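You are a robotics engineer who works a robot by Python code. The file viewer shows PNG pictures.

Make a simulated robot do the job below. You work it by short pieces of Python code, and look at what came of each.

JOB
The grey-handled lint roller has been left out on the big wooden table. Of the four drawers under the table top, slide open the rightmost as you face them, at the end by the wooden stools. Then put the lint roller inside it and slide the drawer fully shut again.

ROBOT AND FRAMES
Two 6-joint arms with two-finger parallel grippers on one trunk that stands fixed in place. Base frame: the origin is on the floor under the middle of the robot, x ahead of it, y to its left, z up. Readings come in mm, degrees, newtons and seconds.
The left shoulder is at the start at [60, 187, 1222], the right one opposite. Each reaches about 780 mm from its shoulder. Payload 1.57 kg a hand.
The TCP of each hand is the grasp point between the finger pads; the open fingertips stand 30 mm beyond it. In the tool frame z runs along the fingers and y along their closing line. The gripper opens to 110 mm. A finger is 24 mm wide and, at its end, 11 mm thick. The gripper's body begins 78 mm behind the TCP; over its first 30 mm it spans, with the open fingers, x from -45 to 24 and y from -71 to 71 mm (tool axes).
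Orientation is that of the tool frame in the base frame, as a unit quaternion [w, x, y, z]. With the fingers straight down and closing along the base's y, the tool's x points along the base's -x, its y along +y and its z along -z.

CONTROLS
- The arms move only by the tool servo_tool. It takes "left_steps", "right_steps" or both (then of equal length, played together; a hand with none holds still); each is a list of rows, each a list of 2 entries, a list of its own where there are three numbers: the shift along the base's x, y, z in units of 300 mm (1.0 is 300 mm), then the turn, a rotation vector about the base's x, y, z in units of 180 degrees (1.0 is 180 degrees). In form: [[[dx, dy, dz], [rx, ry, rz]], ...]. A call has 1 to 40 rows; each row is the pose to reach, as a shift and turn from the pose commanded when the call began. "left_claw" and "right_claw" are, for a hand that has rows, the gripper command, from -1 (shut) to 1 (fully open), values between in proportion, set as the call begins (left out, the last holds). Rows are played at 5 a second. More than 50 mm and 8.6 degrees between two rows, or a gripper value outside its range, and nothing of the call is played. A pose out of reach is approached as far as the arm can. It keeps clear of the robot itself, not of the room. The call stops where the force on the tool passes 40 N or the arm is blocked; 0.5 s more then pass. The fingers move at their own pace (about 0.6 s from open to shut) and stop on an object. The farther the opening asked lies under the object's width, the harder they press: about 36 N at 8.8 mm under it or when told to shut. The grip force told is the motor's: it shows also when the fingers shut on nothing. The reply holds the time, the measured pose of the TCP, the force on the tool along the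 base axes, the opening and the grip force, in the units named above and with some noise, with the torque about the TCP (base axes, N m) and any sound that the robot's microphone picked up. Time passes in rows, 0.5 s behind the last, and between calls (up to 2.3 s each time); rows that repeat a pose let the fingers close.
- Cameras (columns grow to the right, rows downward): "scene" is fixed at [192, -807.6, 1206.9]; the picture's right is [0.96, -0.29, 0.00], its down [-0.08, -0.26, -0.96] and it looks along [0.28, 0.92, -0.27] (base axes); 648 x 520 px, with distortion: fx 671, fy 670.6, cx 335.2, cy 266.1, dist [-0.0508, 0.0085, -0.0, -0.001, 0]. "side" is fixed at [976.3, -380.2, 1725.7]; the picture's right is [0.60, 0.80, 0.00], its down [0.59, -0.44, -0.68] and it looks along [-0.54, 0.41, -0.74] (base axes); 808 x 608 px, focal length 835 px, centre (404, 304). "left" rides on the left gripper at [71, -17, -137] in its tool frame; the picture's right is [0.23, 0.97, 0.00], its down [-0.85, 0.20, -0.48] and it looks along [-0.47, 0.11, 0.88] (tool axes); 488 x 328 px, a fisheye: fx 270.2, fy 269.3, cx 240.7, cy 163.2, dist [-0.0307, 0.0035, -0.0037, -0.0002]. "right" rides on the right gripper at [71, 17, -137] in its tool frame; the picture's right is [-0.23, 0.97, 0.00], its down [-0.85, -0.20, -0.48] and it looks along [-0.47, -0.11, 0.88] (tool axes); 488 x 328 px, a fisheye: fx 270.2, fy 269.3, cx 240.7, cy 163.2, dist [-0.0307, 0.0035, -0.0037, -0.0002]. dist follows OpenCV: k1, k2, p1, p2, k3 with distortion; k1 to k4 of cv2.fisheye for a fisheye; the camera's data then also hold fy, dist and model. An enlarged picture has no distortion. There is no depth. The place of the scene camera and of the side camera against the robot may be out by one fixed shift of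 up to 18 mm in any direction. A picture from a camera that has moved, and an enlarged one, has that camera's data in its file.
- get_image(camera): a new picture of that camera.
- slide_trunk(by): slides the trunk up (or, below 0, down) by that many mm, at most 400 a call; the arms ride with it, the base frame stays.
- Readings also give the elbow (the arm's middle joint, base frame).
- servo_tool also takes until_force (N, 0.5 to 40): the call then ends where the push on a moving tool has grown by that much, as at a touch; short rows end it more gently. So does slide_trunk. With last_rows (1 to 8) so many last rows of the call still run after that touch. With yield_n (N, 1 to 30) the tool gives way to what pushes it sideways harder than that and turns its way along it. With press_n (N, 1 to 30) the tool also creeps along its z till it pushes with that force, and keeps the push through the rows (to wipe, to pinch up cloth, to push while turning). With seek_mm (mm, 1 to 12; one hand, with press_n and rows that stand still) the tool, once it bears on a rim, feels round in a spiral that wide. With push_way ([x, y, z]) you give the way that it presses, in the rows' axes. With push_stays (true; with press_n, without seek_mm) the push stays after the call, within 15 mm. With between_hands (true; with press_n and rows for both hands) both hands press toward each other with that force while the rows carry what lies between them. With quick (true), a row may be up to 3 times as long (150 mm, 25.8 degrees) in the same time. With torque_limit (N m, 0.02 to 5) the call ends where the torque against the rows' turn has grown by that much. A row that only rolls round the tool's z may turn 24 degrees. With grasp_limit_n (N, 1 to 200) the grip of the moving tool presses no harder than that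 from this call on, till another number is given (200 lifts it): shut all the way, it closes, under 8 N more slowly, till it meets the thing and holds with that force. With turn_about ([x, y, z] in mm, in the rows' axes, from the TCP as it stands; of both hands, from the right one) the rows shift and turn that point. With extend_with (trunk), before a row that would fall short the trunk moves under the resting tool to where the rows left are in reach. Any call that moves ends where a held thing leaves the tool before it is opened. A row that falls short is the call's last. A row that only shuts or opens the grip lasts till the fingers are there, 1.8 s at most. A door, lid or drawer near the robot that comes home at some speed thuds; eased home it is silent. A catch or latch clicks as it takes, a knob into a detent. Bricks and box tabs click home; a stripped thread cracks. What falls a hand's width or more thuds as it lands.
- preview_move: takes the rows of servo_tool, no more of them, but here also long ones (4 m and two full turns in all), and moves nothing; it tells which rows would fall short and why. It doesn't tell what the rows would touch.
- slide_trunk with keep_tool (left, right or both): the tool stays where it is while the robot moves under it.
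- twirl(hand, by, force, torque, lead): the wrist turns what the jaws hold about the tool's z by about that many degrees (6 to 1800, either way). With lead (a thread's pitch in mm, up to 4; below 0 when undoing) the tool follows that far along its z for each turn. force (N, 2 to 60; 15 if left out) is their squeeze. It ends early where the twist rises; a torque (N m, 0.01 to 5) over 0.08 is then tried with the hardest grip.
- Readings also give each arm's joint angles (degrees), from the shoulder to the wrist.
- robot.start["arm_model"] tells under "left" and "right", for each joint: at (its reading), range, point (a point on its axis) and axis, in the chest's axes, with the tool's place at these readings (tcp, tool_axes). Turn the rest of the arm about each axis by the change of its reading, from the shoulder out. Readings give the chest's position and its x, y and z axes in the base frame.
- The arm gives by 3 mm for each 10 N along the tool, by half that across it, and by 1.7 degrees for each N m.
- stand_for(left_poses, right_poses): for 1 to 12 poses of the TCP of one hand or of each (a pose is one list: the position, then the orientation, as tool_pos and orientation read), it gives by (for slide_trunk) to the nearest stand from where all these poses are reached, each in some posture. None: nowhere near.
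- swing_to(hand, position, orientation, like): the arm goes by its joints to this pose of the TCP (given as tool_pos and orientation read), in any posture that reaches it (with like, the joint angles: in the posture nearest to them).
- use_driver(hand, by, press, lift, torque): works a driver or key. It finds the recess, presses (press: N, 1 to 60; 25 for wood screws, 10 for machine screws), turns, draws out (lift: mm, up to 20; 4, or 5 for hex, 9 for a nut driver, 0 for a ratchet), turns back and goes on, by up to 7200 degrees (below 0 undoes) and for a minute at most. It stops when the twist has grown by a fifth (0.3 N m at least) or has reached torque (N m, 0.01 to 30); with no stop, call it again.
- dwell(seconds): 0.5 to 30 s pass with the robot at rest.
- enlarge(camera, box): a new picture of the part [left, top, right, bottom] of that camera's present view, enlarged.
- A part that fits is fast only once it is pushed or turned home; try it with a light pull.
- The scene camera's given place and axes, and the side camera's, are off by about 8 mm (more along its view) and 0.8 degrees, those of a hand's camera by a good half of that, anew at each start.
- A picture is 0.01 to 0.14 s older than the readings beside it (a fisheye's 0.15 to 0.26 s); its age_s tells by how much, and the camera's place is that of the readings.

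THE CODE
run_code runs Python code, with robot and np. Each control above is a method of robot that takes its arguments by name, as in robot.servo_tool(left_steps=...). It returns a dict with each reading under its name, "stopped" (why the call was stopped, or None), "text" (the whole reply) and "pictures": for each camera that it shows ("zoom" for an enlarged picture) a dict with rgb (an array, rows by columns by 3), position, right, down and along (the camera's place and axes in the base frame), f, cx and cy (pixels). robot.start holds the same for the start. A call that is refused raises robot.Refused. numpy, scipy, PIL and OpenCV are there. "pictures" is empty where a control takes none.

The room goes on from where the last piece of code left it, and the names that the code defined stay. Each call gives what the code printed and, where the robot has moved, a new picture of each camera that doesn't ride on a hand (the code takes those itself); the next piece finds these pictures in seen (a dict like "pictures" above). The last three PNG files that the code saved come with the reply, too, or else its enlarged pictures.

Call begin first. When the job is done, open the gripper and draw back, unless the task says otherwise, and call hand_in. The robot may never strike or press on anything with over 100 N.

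Request:
begin()

```text
The code runs in /workdir/runs/start0.
t: 0.0
left_tool_pos: [480.0, 273.6, 1148.7]
left_orientation: [-0.001, 0.0, 1.0, 0.001]
left_wrist_force: [0.5, 0.0, 0.8]
left_moment: [0.01, 0.02, 0.02]
left_width: 110.1
left_grip_force: 0.0
left_joint angles: [11.6, 31.7, 0.0, 78.2, 0.0, 70.1, -11.6]
left_elbow: [235.7, 224.2, 1448.7]
right_tool_pos: [478.1, -140.7, 1134.0]
right_orientation: [-0.001, -0.001, 1.0, 0.0]
right_wrist_force: [-0.4, 0.7, -0.2]
right_moment: [0.0, 0.03, 0.01]
right_width: 110.0
right_grip_force: 0.1
right_joint angles: [-6.4, 31.0, 0.0, 83.2, 0.0, 65.8, 6.4]
right_elbow: [232.9, -168.3, 1451.8]
trunk travel left (down, up): [-750.0, 240.0]
chest position: [2.7, 0.4, 1221.6]
chest axes: [[1.0, 0.0, -0.0017], [0.0, 1.0, -0.0004], [0.0017, 0.0004, 1.0]]
at 0 s; pictures: scene, side
```

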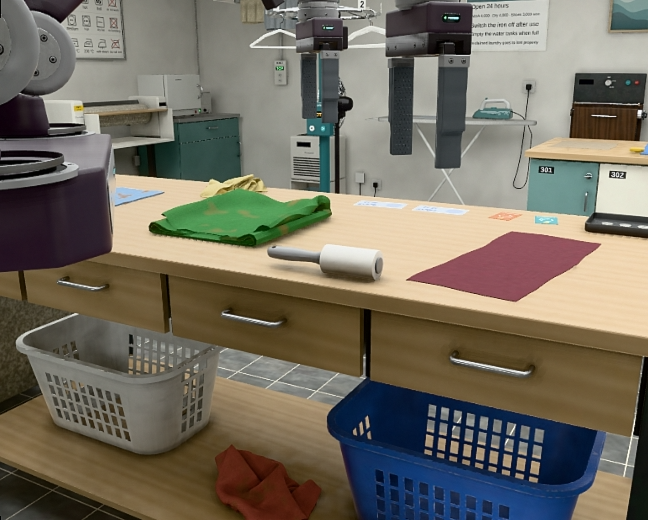

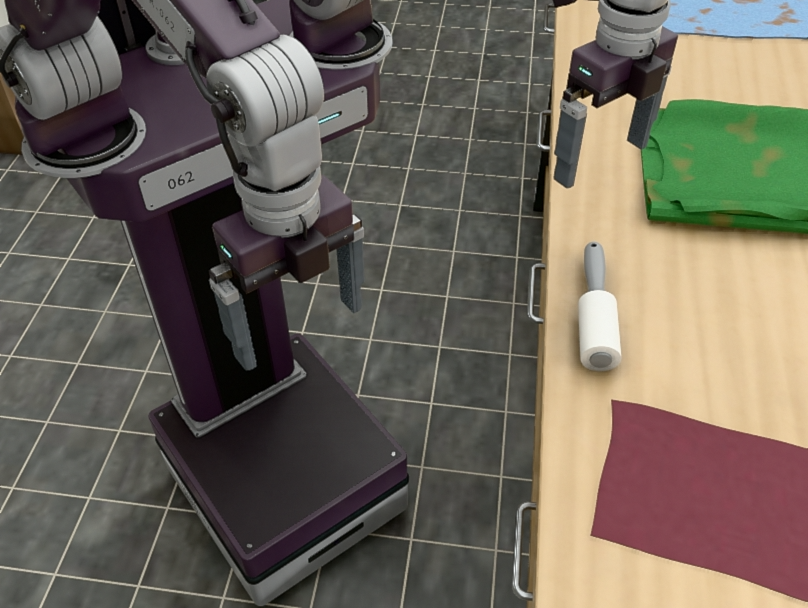

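```python
import numpy as np, cv2
from PIL import Image
print(robot.start.keys())
for k,v in robot.start.items():
    if k not in('pictures','text'): print(k,v)
for c,p in robot.start['pictures'].items():
    print(c,{k:v for k,v in p.items() if k!='rgb'})
L=robot.get_image(camera='left');R=robot.get_image(camera='right')
print(L['text'])
for n,r in (('left',L),('right',R)):
    p=r['pictures'][n]; print({k:v for k,v in p.items() if k!='rgb'})
    Image.fromarray(p['rgb']).resize((976,656),Image.LANCZOS).save(n+'.png')
```

```text
dict_keys(['stopped', 'text', 't', 'left_tool_pos', 'left_orientation', 'left_wrist_force', 'left_moment', 'left_width', 'left_grip_force', 'left_joint angles', 'left_elbow', 'right_tool_pos', 'right_orientation', 'right_wrist_force', 'right_moment', 'right_width', 'right_grip_force', 'right_joint angles', 'right_elbow', 'trunk travel left (down, up)', 'chest position', 'chest axes', 'pictures', 'arm_model'])
stopped None
t 0.0
left_tool_pos [480.0, 273.6, 1148.7]
left_orientation [-0.001, 0.0, 1.0, 0.001]
left_wrist_force [0.5, 0.0, 0.8]
left_moment [0.01, 0.02, 0.02]
left_width 110.1
left_grip_force 0.0
left_joint angles [11.6, 31.7, 0.0, 78.2, 0.0, 70.1, -11.6]
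left_elbow [235.7, 224.2, 1448.7]
right_tool_pos [478.1, -140.7, 1134.0]
right_orientation [-0.001, -0.001, 1.0, 0.0]
right_wrist_force [-0.4, 0.7, -0.2]
right_moment [0.0, 0.03, 0.01]
right_width 110.0
right_grip_force 0.1
right_joint angles [-6.4, 31.0, 0.0, 83.2, 0.0, 65.8, 6.4]
right_elbow [232.9, -168.3, 1451.8]
trunk travel left (down, up) [-750.0, 240.0]
chest position [2.7, 0.4, 1221.6]
chest axes [[1.0, 0.0, -0.0017], [0.0, 1.0, -0.0004], [0.0017, 0.0004, 1.0]]
arm_model {'left': {'at': [11.63, 31.7, 0.0, 78.19, 0.01, 70.06, -11.63], 'range': [[-129.0, 129.0], [-18.0, 155.0], [0.0, 0.0], [2.0, 147.0], [-164.0, 164.0], [-55.0, 115.0], [-172.0, 172.0]], 'point': [[58.1, 186.9, -99.5], [58.0, 186.9, 0.5], [102.0, 195.9, 73.5], [232.5, 222.8, 226.3], [317.7, 240.3, 230.5], [475.1, 272.7, 172.6], [475.3, 272.8, 102.6]], 'axis': [[-0.0017, -0.0004, 1.0], [-0.2016, 0.9795, 0.0], [0.0, 0.0, 0.0], [-0.2016, 0.9795, 0.0], [-0.9216, -0.1897, 0.3387], [-0.2016, 0.9795, 0.0], [-0.0024, -0.0004, 1.0]], 'slides': [False, False, False, False, False, False, False], 'tcp': [475.7, 272.8, -70.4], 'tool_axes': [[-1.0, 0.0, -0.0024], [0.0, 1.0, 0.0004], [0.0024, 0.0004, -1.0]]}, 'right': {'at': [-6.44, 30.96, 0.0, 83.17, -0.01, 65.83, 6.43], 'range': [[-129.0, 129.0], [-18.0, 155.0], [0.0, 0.0], [2.0, 147.0], [-164.0, 164.0], [-55.0, 115.0], [-172.0, 172.0]], 'point': [[58.1, -187.8, -99.6], [58.0, -187.8, 0.4], [101.7, -182.9, 73.9], [232.1, -168.2, 228.5], [318.6, -158.5, 226.2], [473.7, -141.0, 156.6], [473.8, -140.9, 86.6]], 'axis': [[0.0017, 0.0004, -1.0], [-0.1122, 0.9937, 0.0002], [0.0, 0.0, 0.0], [-0.1122, 0.9937, 0.0002], [0.9075, 0.1025, -0.4073], [-0.1122, 0.9937, 0.0001], [0.0024, 0.0004, -1.0]], 'slides': [False, False, False, False, False, False, False], 'tcp': [474.2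, -140.9, -86.4], 'tool_axes': [[-1.0, -0.0002, -0.0024], [-0.0002, 1.0, 0.0004], [0.0024, 0.0004, -1.0]]}}
scene {'position': array([ 192. , -807.6, 1206.9]), 'right': array([ 0.9563, -0.2923,  0.    ]), 'down': array([-0.0794, -0.2599, -0.9624]), 'along': array([ 0.2813,  0.9203, -0.2717]), 'f': 671.0, 'cx': 335.2, 'cy': 266.1, 'fy': 670.6, 'dist': array([-0.0508,  0.0085, -0.    , -0.001 ,  0.    ]), 'model': 'radial', 'age_s': 0.026}
right {'position': array([ 406.4, -125.2, 1269.4]), 'right': array([ 0.2274,  0.9738, -0.0013]), 'down': array([ 0.8559, -0.1992,  0.4773]), 'along': array([ 0.4645, -0.1097, -0.8788]), 'f': 270.2, 'cx': 240.7, 'cy': 163.2, 'fy': 269.3, 'dist': array([-0.0307,  0.0035, -0.0037, -0.0002]), 'model': 'fisheye', 'age_s': 0.234}
left {'position': array([ 408.6,  256.1, 1285.6]), 'right': array([-0.2271,  0.9739,  0.0013]), 'down': array([0.8556, 0.1988, 0.478 ]), 'along': array([ 0.4652,  0.1097, -0.8783]), 'f': 270.2, 'cx': 240.7, 'cy': 163.2, 'fy': 269.3, 'dist': array([-0.0307,  0.0035, -0.0037, -0.0002]), 'model': 'fisheye', 'age_s': 0.174}
side {'position': array([ 976.3, -380.2, 1725.7]), 'right': array([0.6003, 0.7998, 0.    ]), 'down': array([ 0.588 , -0.4413, -0.6779]), 'along': array([-0.5422,  0.4069, -0.7351]), 'f': 835.2, 'cx': 404.0, 'cy': 304.0, 'age_s': 0.051}
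taken
{'position': array([ 408.6,  256.1, 1285.6]), 'right': array([-0.2271,  0.9739,  0.0013]), 'down': array([0.8556, 0.1988, 0.478 ]), 'along': array([ 0.4652,  0.1097, -0.8783]), 'f': 270.2, 'cx': 240.7, 'cy': 163.2, 'fy': 269.3, 'dist': array([-0.0307,  0.0035, -0.0037, -0.0002]), 'model': 'fisheye', 'age_s': 0.174}
{'position': array([ 406.4, -125.2, 1269.4]), 'right': array([ 0.2274,  0.9738, -0.0013]), 'down': array([ 0.8559, -0.1992,  0.4773]), 'along': array([ 0.4645, -0.1097, -0.8788]), 'f': 270.2, 'cx': 240.7, 'cy': 163.2, 'fy': 269.3, 'dist': array([-0.0307,  0.0035, -0.0037, -0.0002]), 'model': 'fisheye', 'age_s': 0.234}
at 0 s; pictures: left.png, right.png
```

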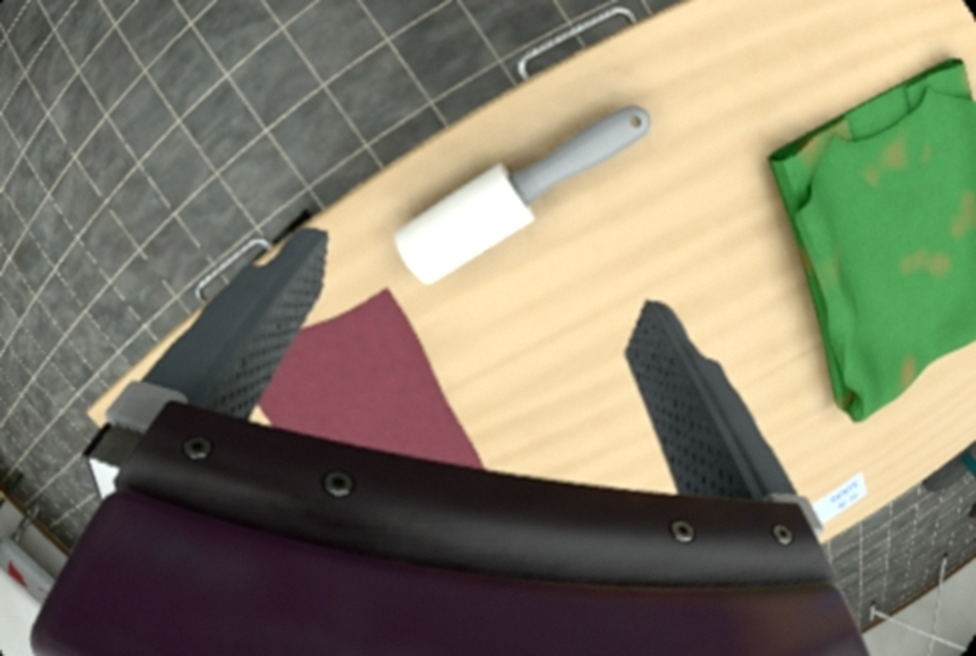

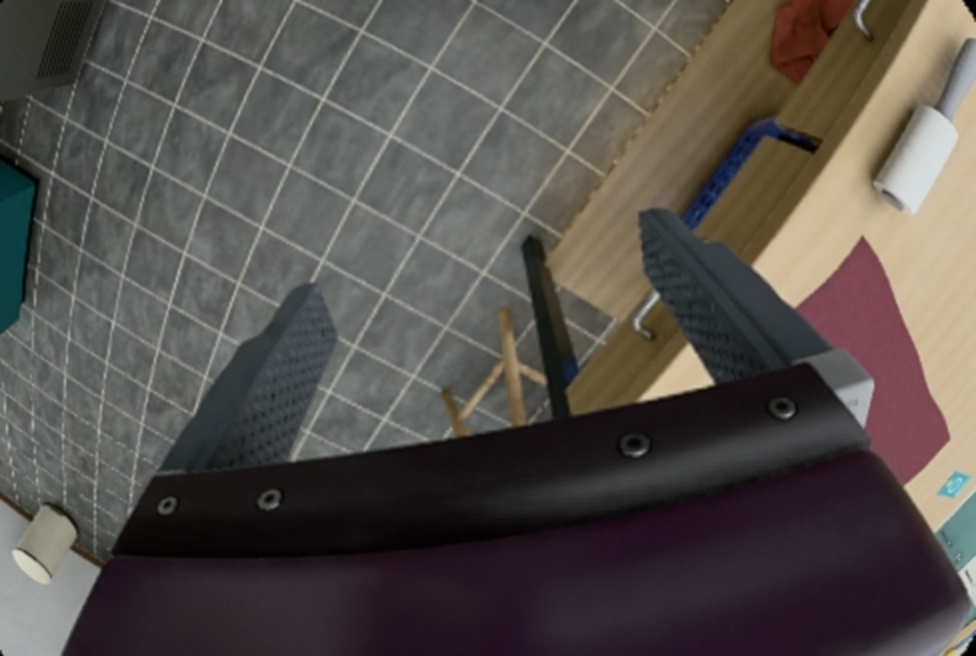

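```python
from scipy.spatial.transform import Rotation as Rot
def ray(p,u,v):
    fx=p['f'];fy=p.get('fy',fx)
    K=np.array([[fx,0,p['cx']],[0,fy,p['cy']],[0,0,1.]])
    pt=np.array([[[u,v]]],float)
    if p.get('model')=='fisheye':
        x,y=cv2.fisheye.undistortPoints(pt,K,np.array(p['dist'],float))[0,0]
    elif p.get('dist') is not None:
        x,y=cv2.undistortPoints(pt,K,np.array(p['dist'],float))[0,0]
    else:
        x,y=(u-p['cx'])/fx,(v-p['cy'])/fy
    d=np.array(p['right'])*x+np.array(p['down'])*y+np.array(p['along'])
    return np.array(p['position'],float),d/np.linalg.norm(d)
def proj(p,X):
    X=np.atleast_2d(np.array(X,float))-p['position']
    c=np.stack([X@p['right'],X@p['down'],X@p['along']],1)
    fx=p['f'];fy=p.get('fy',fx)
    K=np.array([[fx,0,p['cx']],[0,fy,p['cy']],[0,0,1.]])
    if p.get('model')=='fisheye':
        return cv2.fisheye.projectPoints(c[:,None,:].copy(),np.zeros(3),np.zeros(3),K,np.array(p['dist'],float))[0][:,0]
    d=np.array(p['dist'],float) if p.get('dist') is not None else np.zeros(5)
    return cv2.projectPoints(c[:,None,:].copy(),np.zeros(3),np.zeros(3),K,d)[0][:,0]
def tri(*rays):
    A=np.zeros((3,3));b=np.zeros(3)
    for o,d in rays:
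        M=np.eye(3)-np.outer(d,d);A+=M;b+=M@o
    X=np.linalg.solve(A,b)
    return X,[round(float(np.linalg.norm(np.cross(X-o,d))),1) for o,d in rays]
def onz(r,z):
    o,d=r;return o+d*(z-o[2])/d[2]
S0=robot.start['pictures']
Z={}
def zoom(cam,box,name):
    r=robot.enlarge(camera=cam,box=box);p=r['pictures']['zoom'];Z[name]=p
    Image.fromarray(p['rgb']).save(name+'.png');print(name,p['rgb'].shape,{k:v for k,v in p.items() if k!='rgb'})
    return p
zoom('scene',[420,300,600,440],'sc_h')
zoom('side',[460,470,620,608],'si_h')
zoom('scene',[250,200,410,330],'sc_r')
```

```text
sc_h (520, 648, 3) {'position': array([ 192. , -807.6, 1206.9]), 'right': array([ 0.9563, -0.2923,  0.    ]), 'down': array([-0.0794, -0.2599, -0.9624]), 'along': array([ 0.2813,  0.9203, -0.2717]), 'f': 2373.5, 'cx': -300.5, 'cy': -111.7, 'age_s': 0.026}
si_h (608, 808, 3) {'position': array([ 976.3, -380.2, 1725.7]), 'right': array([0.6003, 0.7998, 0.    ]), 'down': array([ 0.588 , -0.4413, -0.6779]), 'along': array([-0.5422,  0.4069, -0.7351]), 'f': 3679.9, 'cx': -195.2, 'cy': -731.4, 'age_s': 0.051}
sc_r (520, 648, 3) {'position': array([ 192. , -807.6, 1206.9]), 'right': array([ 0.9563, -0.2923,  0.    ]), 'down': array([-0.0794, -0.2599, -0.9624]), 'along': array([ 0.2813,  0.9203, -0.2717]), 'f': 2678.6, 'cx': 344.6, 'cy': 264.2, 'age_s': 0.026}
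at 0 s; pictures: sc_h.png, si_h.png, sc_r.png
```

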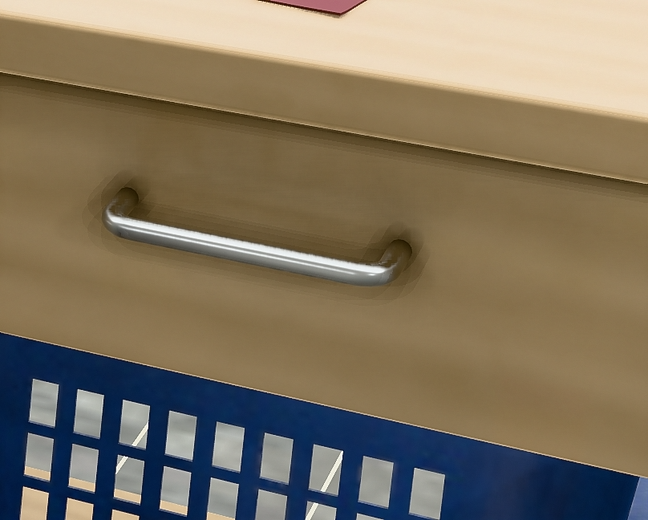

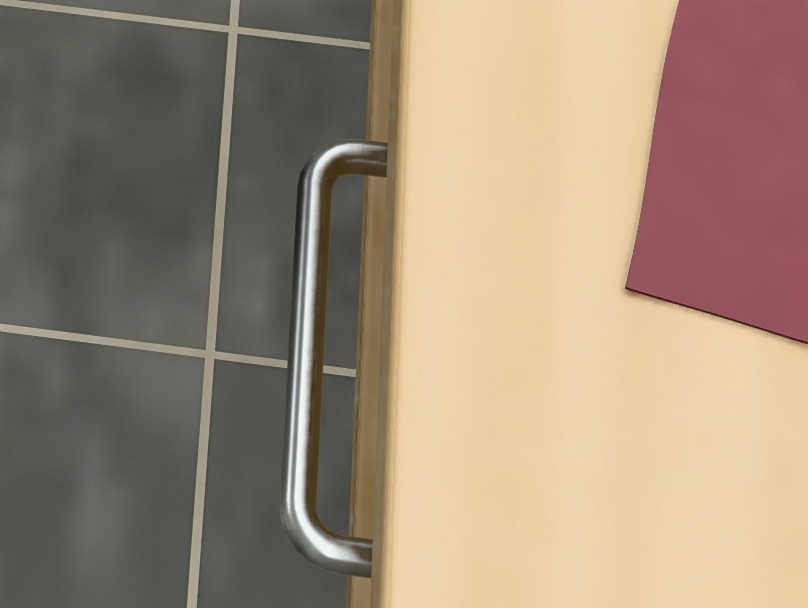

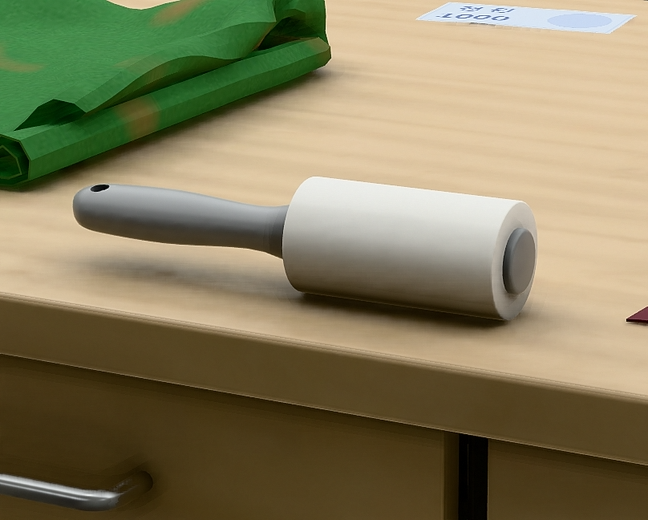

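```python
zoom('side',[530,225,670,385],'si_r')
sc,si=S0['scene'],S0['side'];lf=L['pictures']['left'];rt=R['pictures']['right']
print('handle corner far',tri(ray(Z['sc_h'],114,222),ray(Z['si_h'],322,165)))
print('handle corner near',tri(ray(Z['sc_h'],384,274),ray(Z['si_h'],305,542)))
print('cloth corner a',tri(ray(Z['sc_h'],339,14),ray(Z['si_h'],626,289)))
print('cloth corner b',tri(ray(sc,406,279),ray(si,613,401),ray(lf,388/2,289/2),ray(rt,864/2,237/2)))
print('cloth corner b',tri(ray(sc,406,279),ray(si,613,401)))
print('cloth corner b',tri(ray(lf,388/2,289/2),ray(rt,864/2,237/2)))
print('hole',tri(ray(Z['sc_r'],99,187),ray(si,594,245),ray(lf,636/2,122/2)))
print('cap',tri(ray(Z['sc_r'],521,262),ray(si,601,360)))
```

```text
si_r (608, 808, 3) {'position': array([ 976.3, -380.2, 1725.7]), 'right': array([0.6003, 0.7998, 0.    ]), 'down': array([ 0.588 , -0.4413, -0.6779]), 'along': array([-0.5422,  0.4069, -0.7351]), 'f': 3173.9, 'cx': -340.8, 'cy': 300.2, 'age_s': 0.051}
handle corner far (array([645.56829382,  52.09855629, 784.86203387]), [2.4, 2.4])
handle corner near (array([726.83016659, -28.21453625, 786.20742531]), [0.5, 0.5])
cloth corner a (array([747.90930435,  49.93159781, 871.30996941]), [1.9, 1.9])
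cloth corner b (array([624.10624797, 216.94333481, 857.69703822]), [15.8, 6.9, 7.3, 11.5])
cloth corner b (array([632.54187083, 207.31936637, 870.75490772]), [4.2, 4.2])
cloth corner b (array([620.39149155, 220.15589178, 845.672736  ]), [2.5, 2.5])
hole (array([430.87207771, 372.55559245, 900.01140275]), [6.2, 7.7, 8.3])
cap (array([588.91783179, 225.13461291, 894.3297479 ]), [2.9, 2.9])
at 0 s; pictures: si_r.png
```

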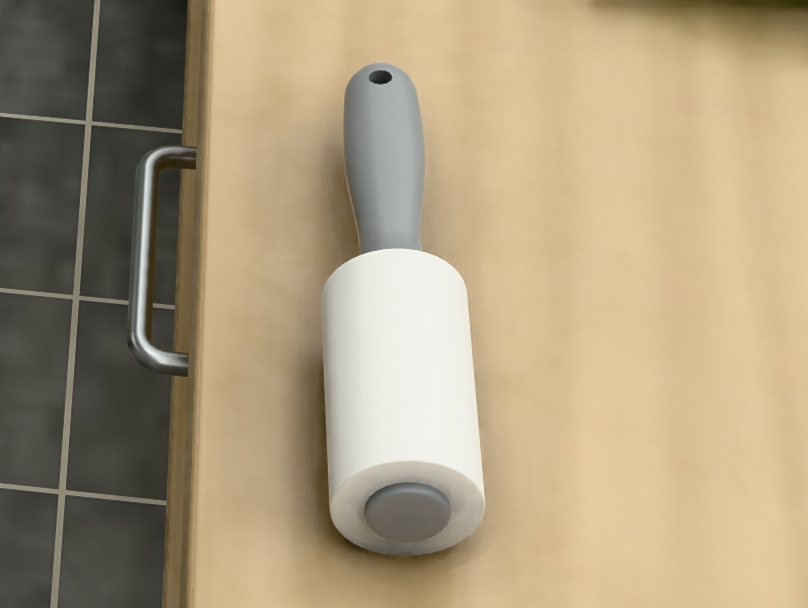

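```python
def ang(a,b): d=b-a; return np.degrees(np.arctan2(d[1],d[0]))
for z in (855,870):
    a=onz(ray(Z['si_r'],211,0),z);b=onz(ray(Z['si_h'],386,600),z);print('side',a,b,ang(a,b))
    a=onz(ray(Z['sc_r'],0,295),z);b=onz(ray(Z['sc_h'],640,122),z);print('scene',a,b,ang(a,b))
    a=onz(ray(lf,690/2,2/2),z);b=onz(ray(lf,88/2,412/2),z);c=onz(ray(lf,400/2,160/2),z);print('left',a,b,c,ang(a,b),ang(a,c))
    print('roller L',onz(ray(lf,412/2,260/2),z+27),onz(ray(lf,518/2,190/2),z+27),onz(ray(lf,650/2,114/2),z+27))
    print('roller S',onz(ray(Z['si_r'],407,508),z+27),onz(ray(Z['si_r'],380,72),z+27))
# drawer front corners in scene
for nm,uv in dict(tl=(371,311),bl=(370,379),tr=(641,357),br=(631,436)).items(): print(nm,ray(sc,*uv))
```

```text
side [335.97414462 382.41602766 855.        ] [767.89962975 -48.43110645 855.        ] -44.92838793376239
scene [387.83273051 380.78405136 855.        ] [818.49474916 -59.66057802 855.        ] -45.64341002096678
left [309.49093732 405.3228236  855.        ] [ 875.04674801 -157.03446177  855.        ] [502.24059378 211.13021056 855.        ] -44.83752160458105 -45.213662206280674
roller L [575.52817939 238.18893847 882.        ] [500.05873719 306.71853995 882.        ] [413.9905487 389.3696746 882.       ]
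roller S [584.18850222 232.91382739 882.        ] [425.42024879 382.25432117 882.        ]
side [347.00536987 369.27804625 870.        ] [771.4898509  -54.14666107 870.        ] -44.9283879337624
scene [379.48521429 330.12829469 870.        ] [791.78994314 -91.54205381 870.        ] -45.64341002096679
left [312.9434128  400.12462956 870.        ] [ 858.79802246 -142.64287578  870.        ] [498.97861304 212.69673829 870.        ] -44.83752160458105 -45.213662206280674
roller L [569.32420841 238.85461222 897.        ] [496.65962654 304.83727608 897.        ] [413.7902062  384.41663912 897.        ]
roller S [591.1597864  222.01338007 897.        ] [435.21424698 368.69877439 897.        ]
tl (array([ 192. , -807.6, 1206.9]), array([ 0.32585757,  0.88409249, -0.33495867]))
bl (array([ 192. , -807.6, 1206.9]), array([ 0.31280295,  0.84821512, -0.42741715]))
tr (array([ 192. , -807.6, 1206.9]), array([ 0.64138333,  0.67548321, -0.3637992 ]))
br (array([ 192. , -807.6, 1206.9]), array([ 0.61204059,  0.64240048, -0.4612244 ]))
at 0 s; pictures: none, as the robot has not moved
```

```python
from scipy.optimize import least_squares
AM=robot.start['arm_model']
E=np.array([1,-1,0])/np.sqrt(2);N=np.array([1,1,0])/np.sqrt(2);UP=np.array([0,0,1.])
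def W(s,n,z): return s*E+n*N+z*UP
def T(p): p=np.array(p,float); return np.round([p@E,p@N,p[2]],1)
def q2R(q): return Rot.from_quat([q[1],q[2],q[3],q[0]]).as_matrix()
def R2q(M): x,y,z,w=Rot.from_matrix(M).as_quat(); return [float(w),float(x),float(y),float(z)]
def frame(z,x):
    z=np.array(z,float);z/=np.linalg.norm(z);x=np.array(x,float);x-=z*(x@z);x/=np.linalg.norm(x)
    return np.stack([x,np.cross(z,x),z],1)
def fk(h,q,cz):
    m=AM[h];Rm=np.eye(3);t=np.zeros(3);pts=[]
    for i in range(7):
        a=np.array(m['axis'][i]);p=np.array(m['point'][i]);pts.append(Rm@p+t)
        if np.linalg.norm(a)<.5: continue
        r=Rot.from_rotvec(a/np.linalg.norm(a)*np.radians(q[i]-m['at'][i])).as_matrix()
        t=t+Rm@(p-r@p);Rm=Rm@r
    c=np.array([2.7,.4,cz])
    return Rm@np.array(m['tcp'])+t+c,Rm@np.array(m['tool_axes']).T,np.array(pts)+c
def ik(h,P,M,cz,q0):
    idx=[0,1,3,4,5,6];rg=np.array(AM[h]['range'])[idx]
    def f(x):
        q=np.zeros(7);q[idx]=x;p,m,_=fk(h,q,cz)
        return np.r_[p-P,200*Rot.from_matrix(m@M.T).as_rotvec()]
    x0=np.clip(np.array(q0,float)[idx],rg[:,0]+.1,rg[:,1]-.1)
    s=least_squares(f,x0,bounds=(rg[:,0],rg[:,1]));q=np.zeros(7);q[idx]=s.x
    return q,np.linalg.norm(s.fun)
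def ikall(h,P,M,cz):
    out=[]
    for j5 in(-120,-40,40,120):
      for j6 in (-30,60):
        for j7 in (-100,0,100):
            q,e=ik(h,P,M,cz,[0,60,0,70,j5,j6,j7])
            if e<1 and not any(np.abs(q-o).max()<2 for o in out): out.append(q)
    return out
np.set_printoptions(precision=1,suppress=True,linewidth=160)
for cz in (1020,950):
  for tilt in (0,15):
    for sx in (1,-1):
      M=frame(N*np.cos(np.radians(tilt))-UP*np.sin(np.radians(tilt)),sx*E)
      for n in (482,350,230):
        print(cz,tilt,sx,n,ikall('right',W(475,n,785),M,cz))
```

```text
1020 0 1 482 [array([ -2.7,  91.1,   0. ,  57.5, 133.1,  67.3, 112.4])]
1020 0 1 350 [array([ 11.7,  81.8,   0. ,  89.6, 123. ,  85.2,  97.2])]
1020 0 1 230 [array([ 30.7,  80. ,   0. , 102.6, 104.3,  90.6,  87.5])]
1020 0 -1 482 [array([ -2.6,  91.1,   0. ,  57.5, 133.1,  67.3, -67.6])]
1020 0 -1 350 [array([ 11.7,  81.8,   0. ,  89.6, 123. ,  85.2, -82.8])]
1020 0 -1 230 [array([ 30.7,  80. ,   0. , 102.7, 104.3,  90.6, -92.5])]
1020 15 1 482 [array([ -3.4,  79.3,   0. ,  68.1, -53.9, -52.5, -63.1]), array([ -3.4,  79.3,   0. ,  68.1, 126.1,  52.6, 116.9])]
1020 15 1 350 [array([ 10.6,  70. ,   0. ,  98.5, 121.2,  68.7, 100.2])]
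1020 15 1 230 [array([ 29.2,  67.6,   0. , 112.2, 105.7,  74.9,  90.3])]
1020 15 -1 482 [array([ -3.4,  79.2,   0. ,  68.1, -54. , -52.5, 116.9]), array([ -3.4,  79.3,   0. ,  68.1, 126.1,  52.6, -63.1])]
1020 15 -1 350 [array([ 10.6,  70. ,   0. ,  98.5, 121.2,  68.7, -79.8])]
1020 15 -1 230 [array([ 29.2,  67.5,   0. , 112.2, 105.7,  74.9, -89.7])]
950 0 1 482 [array([ -2.7,  77. ,   0. ,  71.8, 133.2,  67.5, 112.2])]
950 0 1 350 [array([ 11.7,  68.3,   0. , 100.8, 122.8,  84. ,  99.2])]
950 0 1 230 [array([ 30.7,  66.1,   0. , 113.7, 104.3,  89.9,  90.2])]
950 0 -1 482 [array([ -2.7,  77. ,   0. ,  71.9, 133.2,  67.5, -67.8])]
950 0 -1 350 [array([ 11.7,  68.3,   0. , 100.8, 122.8,  84. , -80.8])]
950 0 -1 230 [array([ 30.7,  66.1,   0. , 113.7, 104.3,  89.9, -89.7])]
950 15 1 482 [array([ -3.4,  67.1,   0. ,  77. , -56.1, -50.6, -59.6]), array([ -3.4,  67.1,   0. ,  77. , 123.9,  50.7, 120.3])]
950 15 1 350 [array([ 10.6,  57. ,   0. , 106.1, 119.2,  66. , 105.3])]
950 15 1 230 [array([ 29.2,  53.5,   0. , 120. , 104. ,  73.3,  96.6])]
950 15 -1 482 [array([ -3.4,  67. ,   0. ,  77. , -56.1, -50.6, 120.4]), array([ -3.4,  67.1,   0. ,  77. , 123.9,  50.6, -59.6])]
950 15 -1 350 [array([ 10.6,  57. ,   0. , 106.1, 119.2,  66. , -74.7])]
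950 15 -1 230 [array([ 29.2,  53.5,   0. , 120. , 104. ,  73.2, -83.4])]
at 0 s; pictures: none, as the robot has not moved
```

```python
ST={'r':robot.start}
def show(r,hs=('left','right')):
    ST['r']=r
    print('t',r['t'],'stopped',r['stopped'],'chest',r.get('chest position'))
    for h in hs:
        M=q2R(r[h+'_orientation'])
        print(' ',h,'snz',T(r[h+'_tool_pos']),'zax',np.round([M[:,2]@E,M[:,2]@N,M[2,2]],3).tolist(),'xax',np.round([M[:,0]@E,M[:,0]@N,M[2,0]],3).tolist(),'F',T(r[h+'_wrist_force']),'w',r[h+'_width'],'g',r[h+'_grip_force'],'q',r[h+'_joint angles'])
    for l in r['text'].split('\n'):
        if not l.startswith(('t:','left_','right_','trunk travel','chest')): print('   >',l)
    return r
def pose(h): r=ST['r'];return np.array(r[h+'_tool_pos']),q2R(r[h+'_orientation'])
def rows(h,P=None,M=None,step=25,astep=5,hold=0):
    p,m=pose(h);d=np.zeros(3) if P is None else np.array(P)-p
    rv=np.zeros(3) if M is None else np.degrees(Rot.from_matrix(M@m.T).as_rotvec())
    k=max(1,int(np.ceil(max(np.linalg.norm(d)/step,np.linalg.norm(rv)/astep))))
    out=[[(d*(i+1)/k/300).tolist(),(rv*(i+1)/k/180).tolist()] for i in range(k)]
    return out+[out[-1]]*hold
def go(h,P=None,M=None,claw=None,step=25,astep=5,hold=0,**kw):
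    a={h+'_steps':rows(h,P,M,step,astep,hold)}
    if claw is not None: a[h+'_claw']=claw
    return show(robot.servo_tool(**a,**kw),(h,))
def rel(h,d,**kw): return go(h,pose(h)[0]+W(*d),None,**kw)
def cam(c,name=None,sc=2):
    p=robot.get_image(camera=c)['pictures'][c];Z[name or c]=p
    im=Image.fromarray(p['rgb']);im.resize((im.width*sc,im.height*sc),Image.LANCZOS).save((name or c)+'.png');return p
show(robot.slide_trunk(by=-100))
show(robot.slide_trunk(by=-100,keep_tool='left'))
MH=frame(N,-E)
print(robot.preview_move(right_steps=rows('right',W(475,340,800),MH))['text'])
```

```text
t 1.8 stopped None chest [0.4, -0.5, 1124.2]
  left snz [ 145.7  531.9 1050.9] zax [-0.003, -0.0, -1.0] xax [-0.707, -0.707, 0.002] F [ 0.1 -0.2 -0.2] w 110.1 g 0.0 q [11.6, 31.8, 0.0, 78.4, 0.0, 69.8, -11.6]
  right snz [ 435.5  238.4 1033.4] zax [-0.001, -0.001, -1.0] xax [-0.706, -0.709, 0.002] F [ 0.   0.6 -0.7] w 110.0 g 0.0 q [-6.5, 31.0, 0.0, 83.4, 0.0, 65.6, 6.4]
t 4.0 stopped None chest [1.3, 0.5, 1021.5]
  left snz [ 145.8  532.3 1051.2] zax [-0.003, -0.0, -1.0] xax [-0.707, -0.707, 0.002] F [-0.1  0.8 -0.3] w 110.1 g 0.1 q [11.7, 31.3, 0.0, 55.9, 0.0, 92.7, -11.7]
  right snz [436.5 238.6 934.3] zax [0.0, 0.0, -1.0] xax [-0.706, -0.709, -0.0] F [ 0.1 -0.1 -0.9] w 110.0 g 0.1 q [-6.5, 31.0, 0.0, 83.0, 0.0, 66.0, 6.5]
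every row is in reach
at 4 s; pictures: scene, side
```

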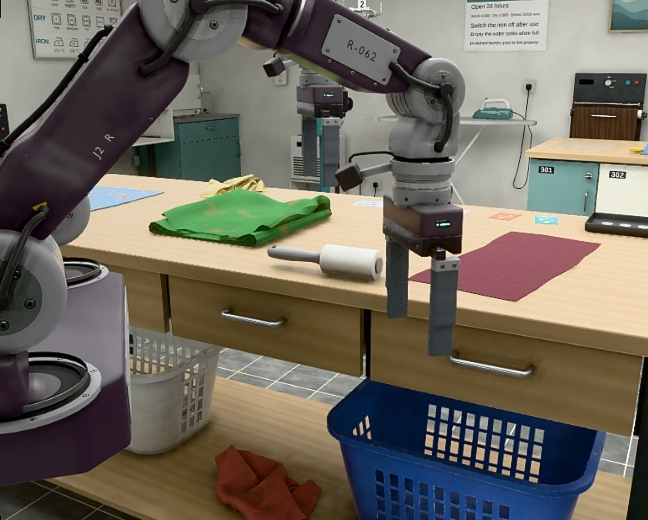

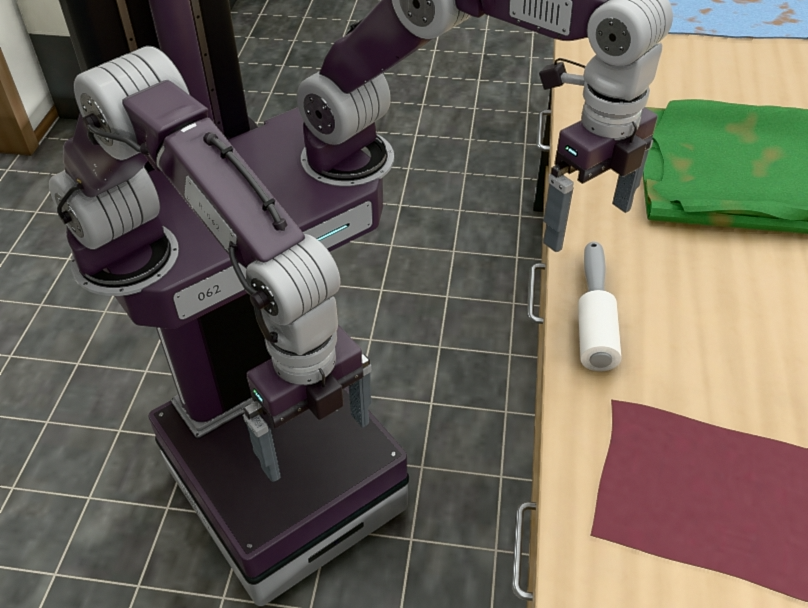

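```python
def sim(h,P,M,k=8):
    p,m=pose(h);q=np.array(ST['r'][h+'_joint angles']);rv=Rot.from_matrix(M@m.T).as_rotvec();cz=ST['r']['chest position'][2];mx=0
    for i in range(1,k+1):
        pp=p+(P-p)*i/k;mm=Rot.from_rotvec(rv*i/k).as_matrix()@m
        q2,e=ik(h,pp,mm,cz,q);mx=max(mx,np.abs(q2-q).max());q=q2;print(q,round(e,1),'elbow',T(fk(h,q,cz)[2][3]),'wrist',T(fk(h,q,cz)[2][5]))
    return mx
mx=sim('right',W(475,340,790),MH)
if mx<40:
    go('right',W(475,340,790),MH,claw=0.0,astep=4,hold=2)
    cam('right','r1');cam('left','l1')
```

```text
[-1.3 30.8  0.  89.2 12.5 55.7 -1.1] 0.0 elbow [ 296.1   36.4 1250.6] wrist [ 458.2  206.  1154.4]
[  3.7  31.9   0.   95.3  29.2  47.3 -13.9] 0.0 elbow [ 309.9   28.4 1247.1] wrist [ 475.6  173.9 1122. ]
[  8.2  35.    0.  100.6  50.6  42.9 -32.4] 0.0 elbow [ 328.4   24.8 1236.9] wrist [ 488.2  144.5 1080.7]
[ 11.8  40.5   0.  104.4  73.3  44.7 -52.9] 0.0 elbow [ 351.7   25.6 1217.9] wrist [ 495.6  119.8 1031.6]
[ 14.3  48.2   0.  106.   91.6  52.  -69.2] 0.0 elbow [ 377.6   30.1 1187.8] wrist [497.8 101.5 976.2]
[ 15.5  57.9   0.  104.7 104.3  62.7 -79.2] 0.0 elbow [ 401.4   38.  1145.9] wrist [494.8  90.9 916.2]
[ 15.2  69.    0.  100.1 113.5  74.6 -83.8] 0.0 elbow [ 417.    48.9 1093.8] wrist [487.   89.2 853.4]
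[ 13.1  80.8   0.   91.8 121.7  86.1 -83.7] 0.0 elbow [ 419.4   62.3 1034.9] wrist [474.9  97.  790. ]
t 10.2 stopped None chest [1.5, 0.2, 1021.4]
  right snz [475.4 338.8 788.7] zax [0.003, 1.0, -0.001] xax [-1.0, 0.003, 0.001] F [-0.8  1.   0.1] w 55.3 g 0.1 q [13.2, 80.5, 0.0, 92.3, 121.6, 86.2, -83.9]
   > right joints allow a turn about the tool's z of: [250.0, -80.0]
at 10 s; pictures: scene, side, r1.png, l1.png
```

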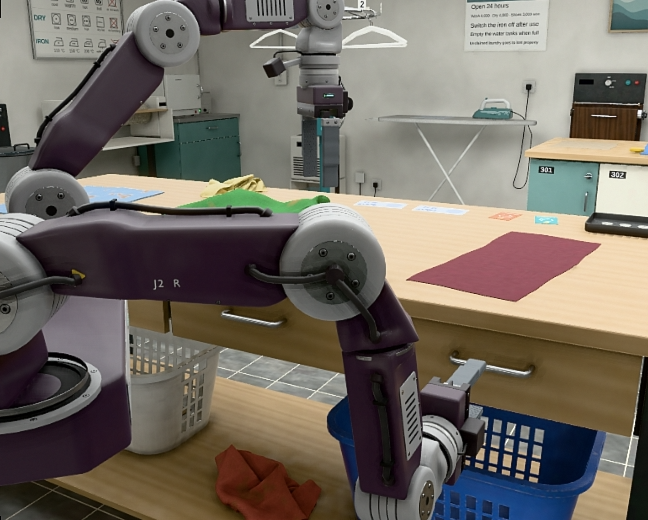

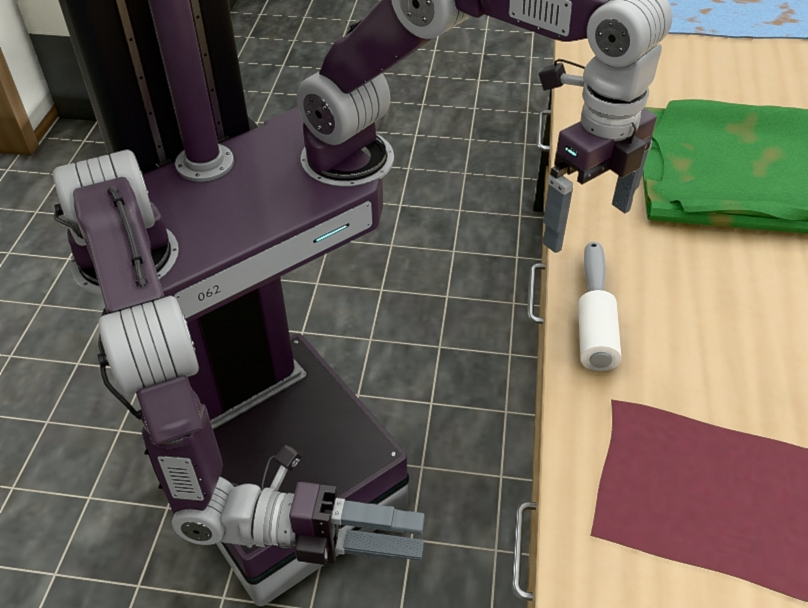

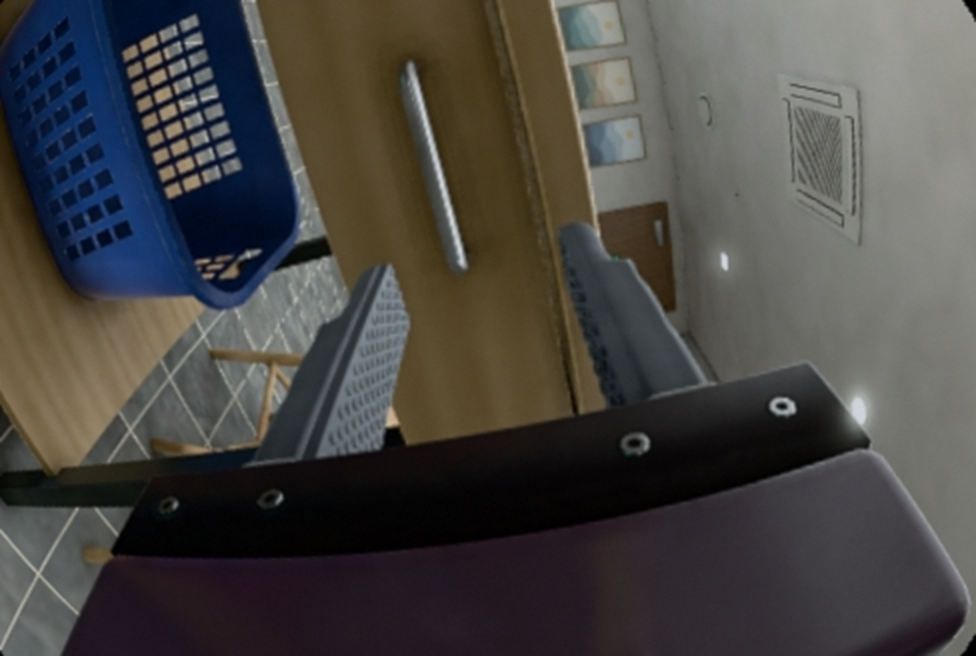

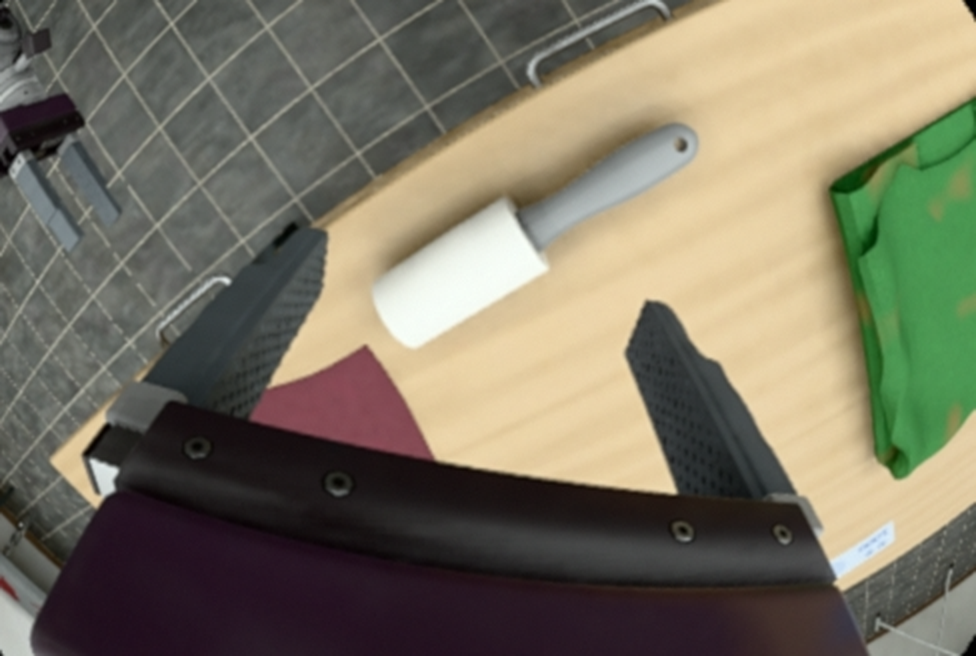

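```python
def onn(r,n):
    o,d=r;return o+d*(n-o@N)/(d@N)
r1=Z['r1']
for n in (485,495,505):
    print(n,T(onn(ray(r1,409/2,72/2),n)),T(onn(ray(r1,458/2,264/2),n)))
print('table top edge',T(onn(ray(r1,580/2,125/2),505)),'lower',T(onn(ray(r1,528/2,140/2),505)),'drawer bottom',T(onn(ray(r1,300/2,170/2),523)))
go('right',W(473,425,778),MH,claw=-0.15,step=15,hold=2)
cam('right','r2')
zoom('side',[430,460,600,608],'si_g')
```

```text
485 [402.3 485.  767.9] [513.5 485.  766.4]
495 [402.2 495.  766.5] [517.3 495.  764.9]
505 [402.1 505.  765.2] [521.1 505.  763.5]
table top edge [453.1 505.  850.9] lower [456.  505.  820.2] drawer bottom [441.3 523.  680.1]
t 12.0 stopped None chest [1.6, 0.3, 1021.4]
  right snz [474.  424.8 779.6] zax [0.003, 1.0, -0.0] xax [-1.0, 0.003, 0.004] F [-0.1 -0.1  0.3] w 46.4 g 0.1 q [2.7, 86.5, 0.0, 73.9, 130.6, 76.9, -75.1]
   > right joints allow a turn about the tool's z of: [240.0, -90.0]
si_g (608, 808, 3) {'position': array([ 976.3, -380.2, 1725.7]), 'right': array([0.6, 0.8, 0. ]), 'down': array([ 0.6, -0.4, -0.7]), 'along': array([-0.5,  0.4, -0.7]), 'f': 3431.2, 'cx': -52.0, 'cy': -640.9, 'age_s': 0.027}
at 12 s; pictures: scene, side, r2.png, si_g.png
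```

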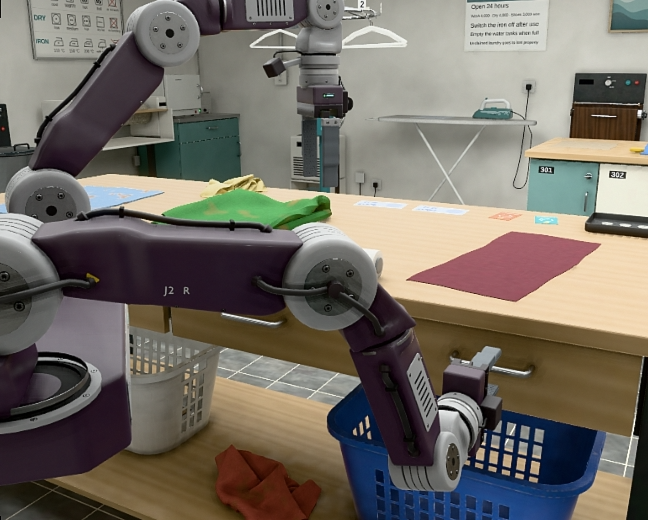

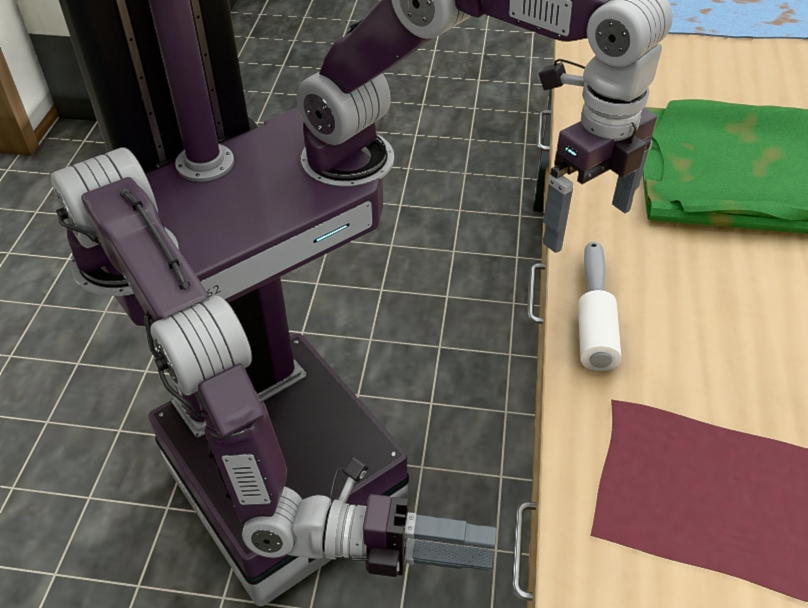

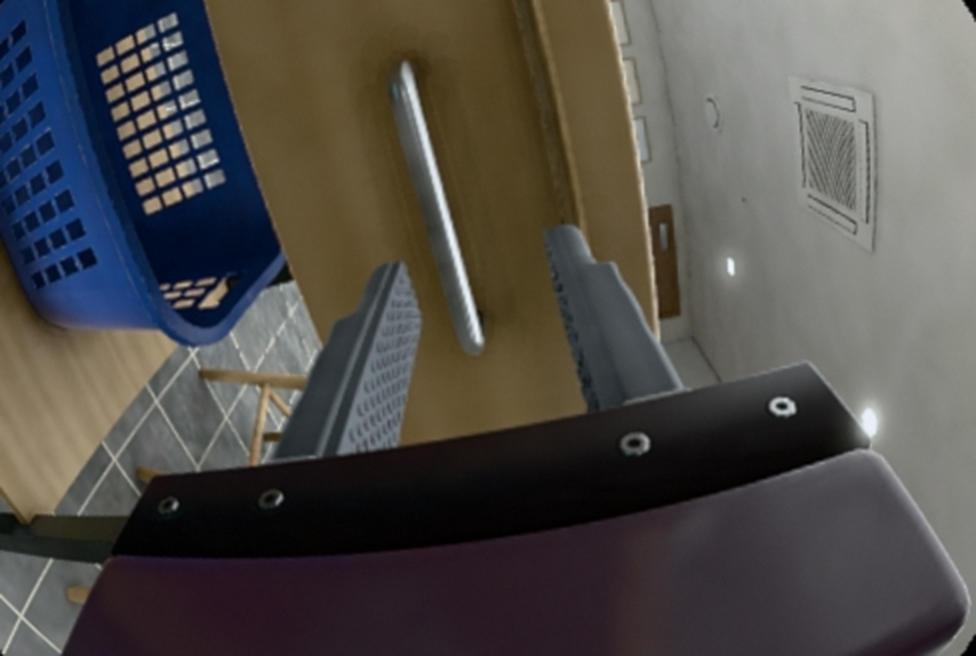

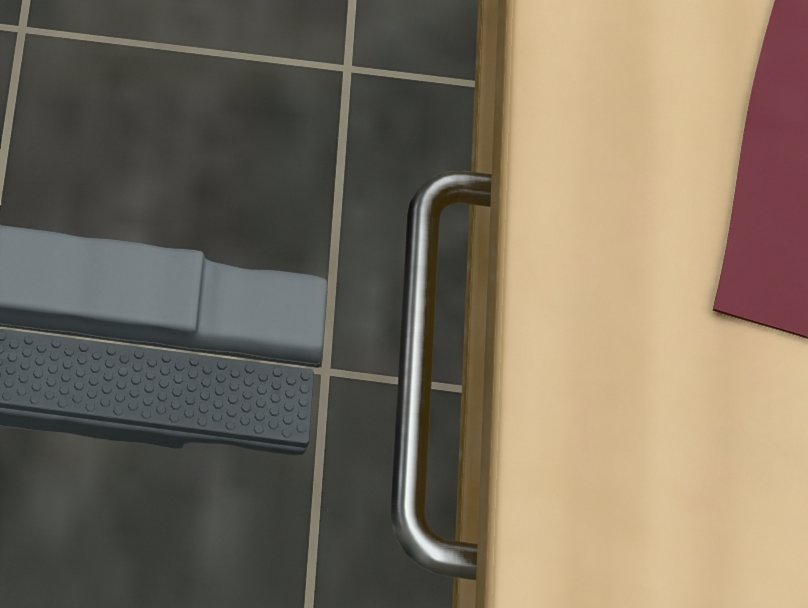

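```python
r2=Z['r2']
for n in (480,485,495):
    print(n,T(onn(ray(r2,402/2,82/2),n)),T(onn(ray(r2,472/2,342/2),n)))
X,e=tri(ray(r1,458/2,264/2),ray(r2,472/2,342/2));print(T(X),e)
g=Z['si_g']
print('lower finger pad tip corners',T(onz(ray(g,314,370),779.6-23.2)),T(onz(ray(g,308,446),779.6-23.2)))
print('bar',T(onz(ray(g,423,220),770)),T(onz(ray(g,406,510),770)),'ends',T(onz(ray(g,470,187),770)),T(onz(ray(g,460,560),770)))
print('drawer bottom edge',T(onz(ray(g,463,380),690)),'table edge',T(onz(ray(g,502,380),852)))
print('fingertips in hand cam', T(onn(ray(r2,402/2,263/2),455)),T(onn(ray(r2,420/2,318/2),455)),T(onn(ray(r2,547/2,230/2),455)))
```

```text
480 [404.5 480.  767.8] [511.9 480.  766.9]
485 [404.5 485.  767. ] [514.7 485.  766.1]
495 [404.5 495.  765.5] [520.3 495.  764.6]
[510.9 478.3 767.2] [0.1, 0.1]
lower finger pad tip corners [470.1 463.5 756.4] [494.5 463.4 756.4]
bar [422.8 492.7 770. ] [516.5 492.3 770. ] ends [409.4 506.6 770. ] [529.3 508.4 770. ]
drawer bottom edge [433.2 514.1 690. ] table edge [514.  510.1 852. ]
fingertips in hand cam [462.6 455.  755.2] [484.1 455.  755.3] [462.2 455.  804.7]
at 12 s; pictures: none, as the robot has not moved
```

```python
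go('right',W(461,432,767),MH,step=10,hold=1)
go('right',W(461,470,767),MH,step=5,until_force=5)
cam('right','r3')
zoom('side',[430,460,600,608],'si_g')
```

```text
t 12.6 stopped None chest [1.7, 0.5, 1021.4]
  right snz [460.  431.7 766.3] zax [-0.009, 1.0, 0.004] xax [-1.0, -0.009, -0.006] F [-0.1 -0.2  0. ] w 46.4 g 0.1 q [0.9, 89.0, 0.0, 71.9, 132.0, 77.2, -76.4]
   > right joints allow a turn about the tool's z of: [240.0, -90.0]
t 14.6 stopped None chest [1.7, 0.6, 1021.4]
  right snz [459.1 470.7 767.4] zax [0.004, 1.0, -0.002] xax [-1.0, 0.004, 0.005] F [-0.3  0.4 -0.2] w 46.4 g 0.0 q [-3.3, 91.6, 0.0, 62.4, 135.6, 70.7, -71.9]
   > right joints allow a turn about the tool's z of: [240.0, -100.0]
si_g (608, 808, 3) {'position': array([ 976.3, -380.2, 1725.7]), 'right': array([0.6, 0.8, 0. ]), 'down': array([ 0.6, -0.4, -0.7]), 'along': array([-0.5,  0.4, -0.7]), 'f': 3431.2, 'cx': -52.0, 'cy': -640.9, 'age_s': 0.048}
at 15 s; pictures: scene, side, r3.png, si_g.png
```

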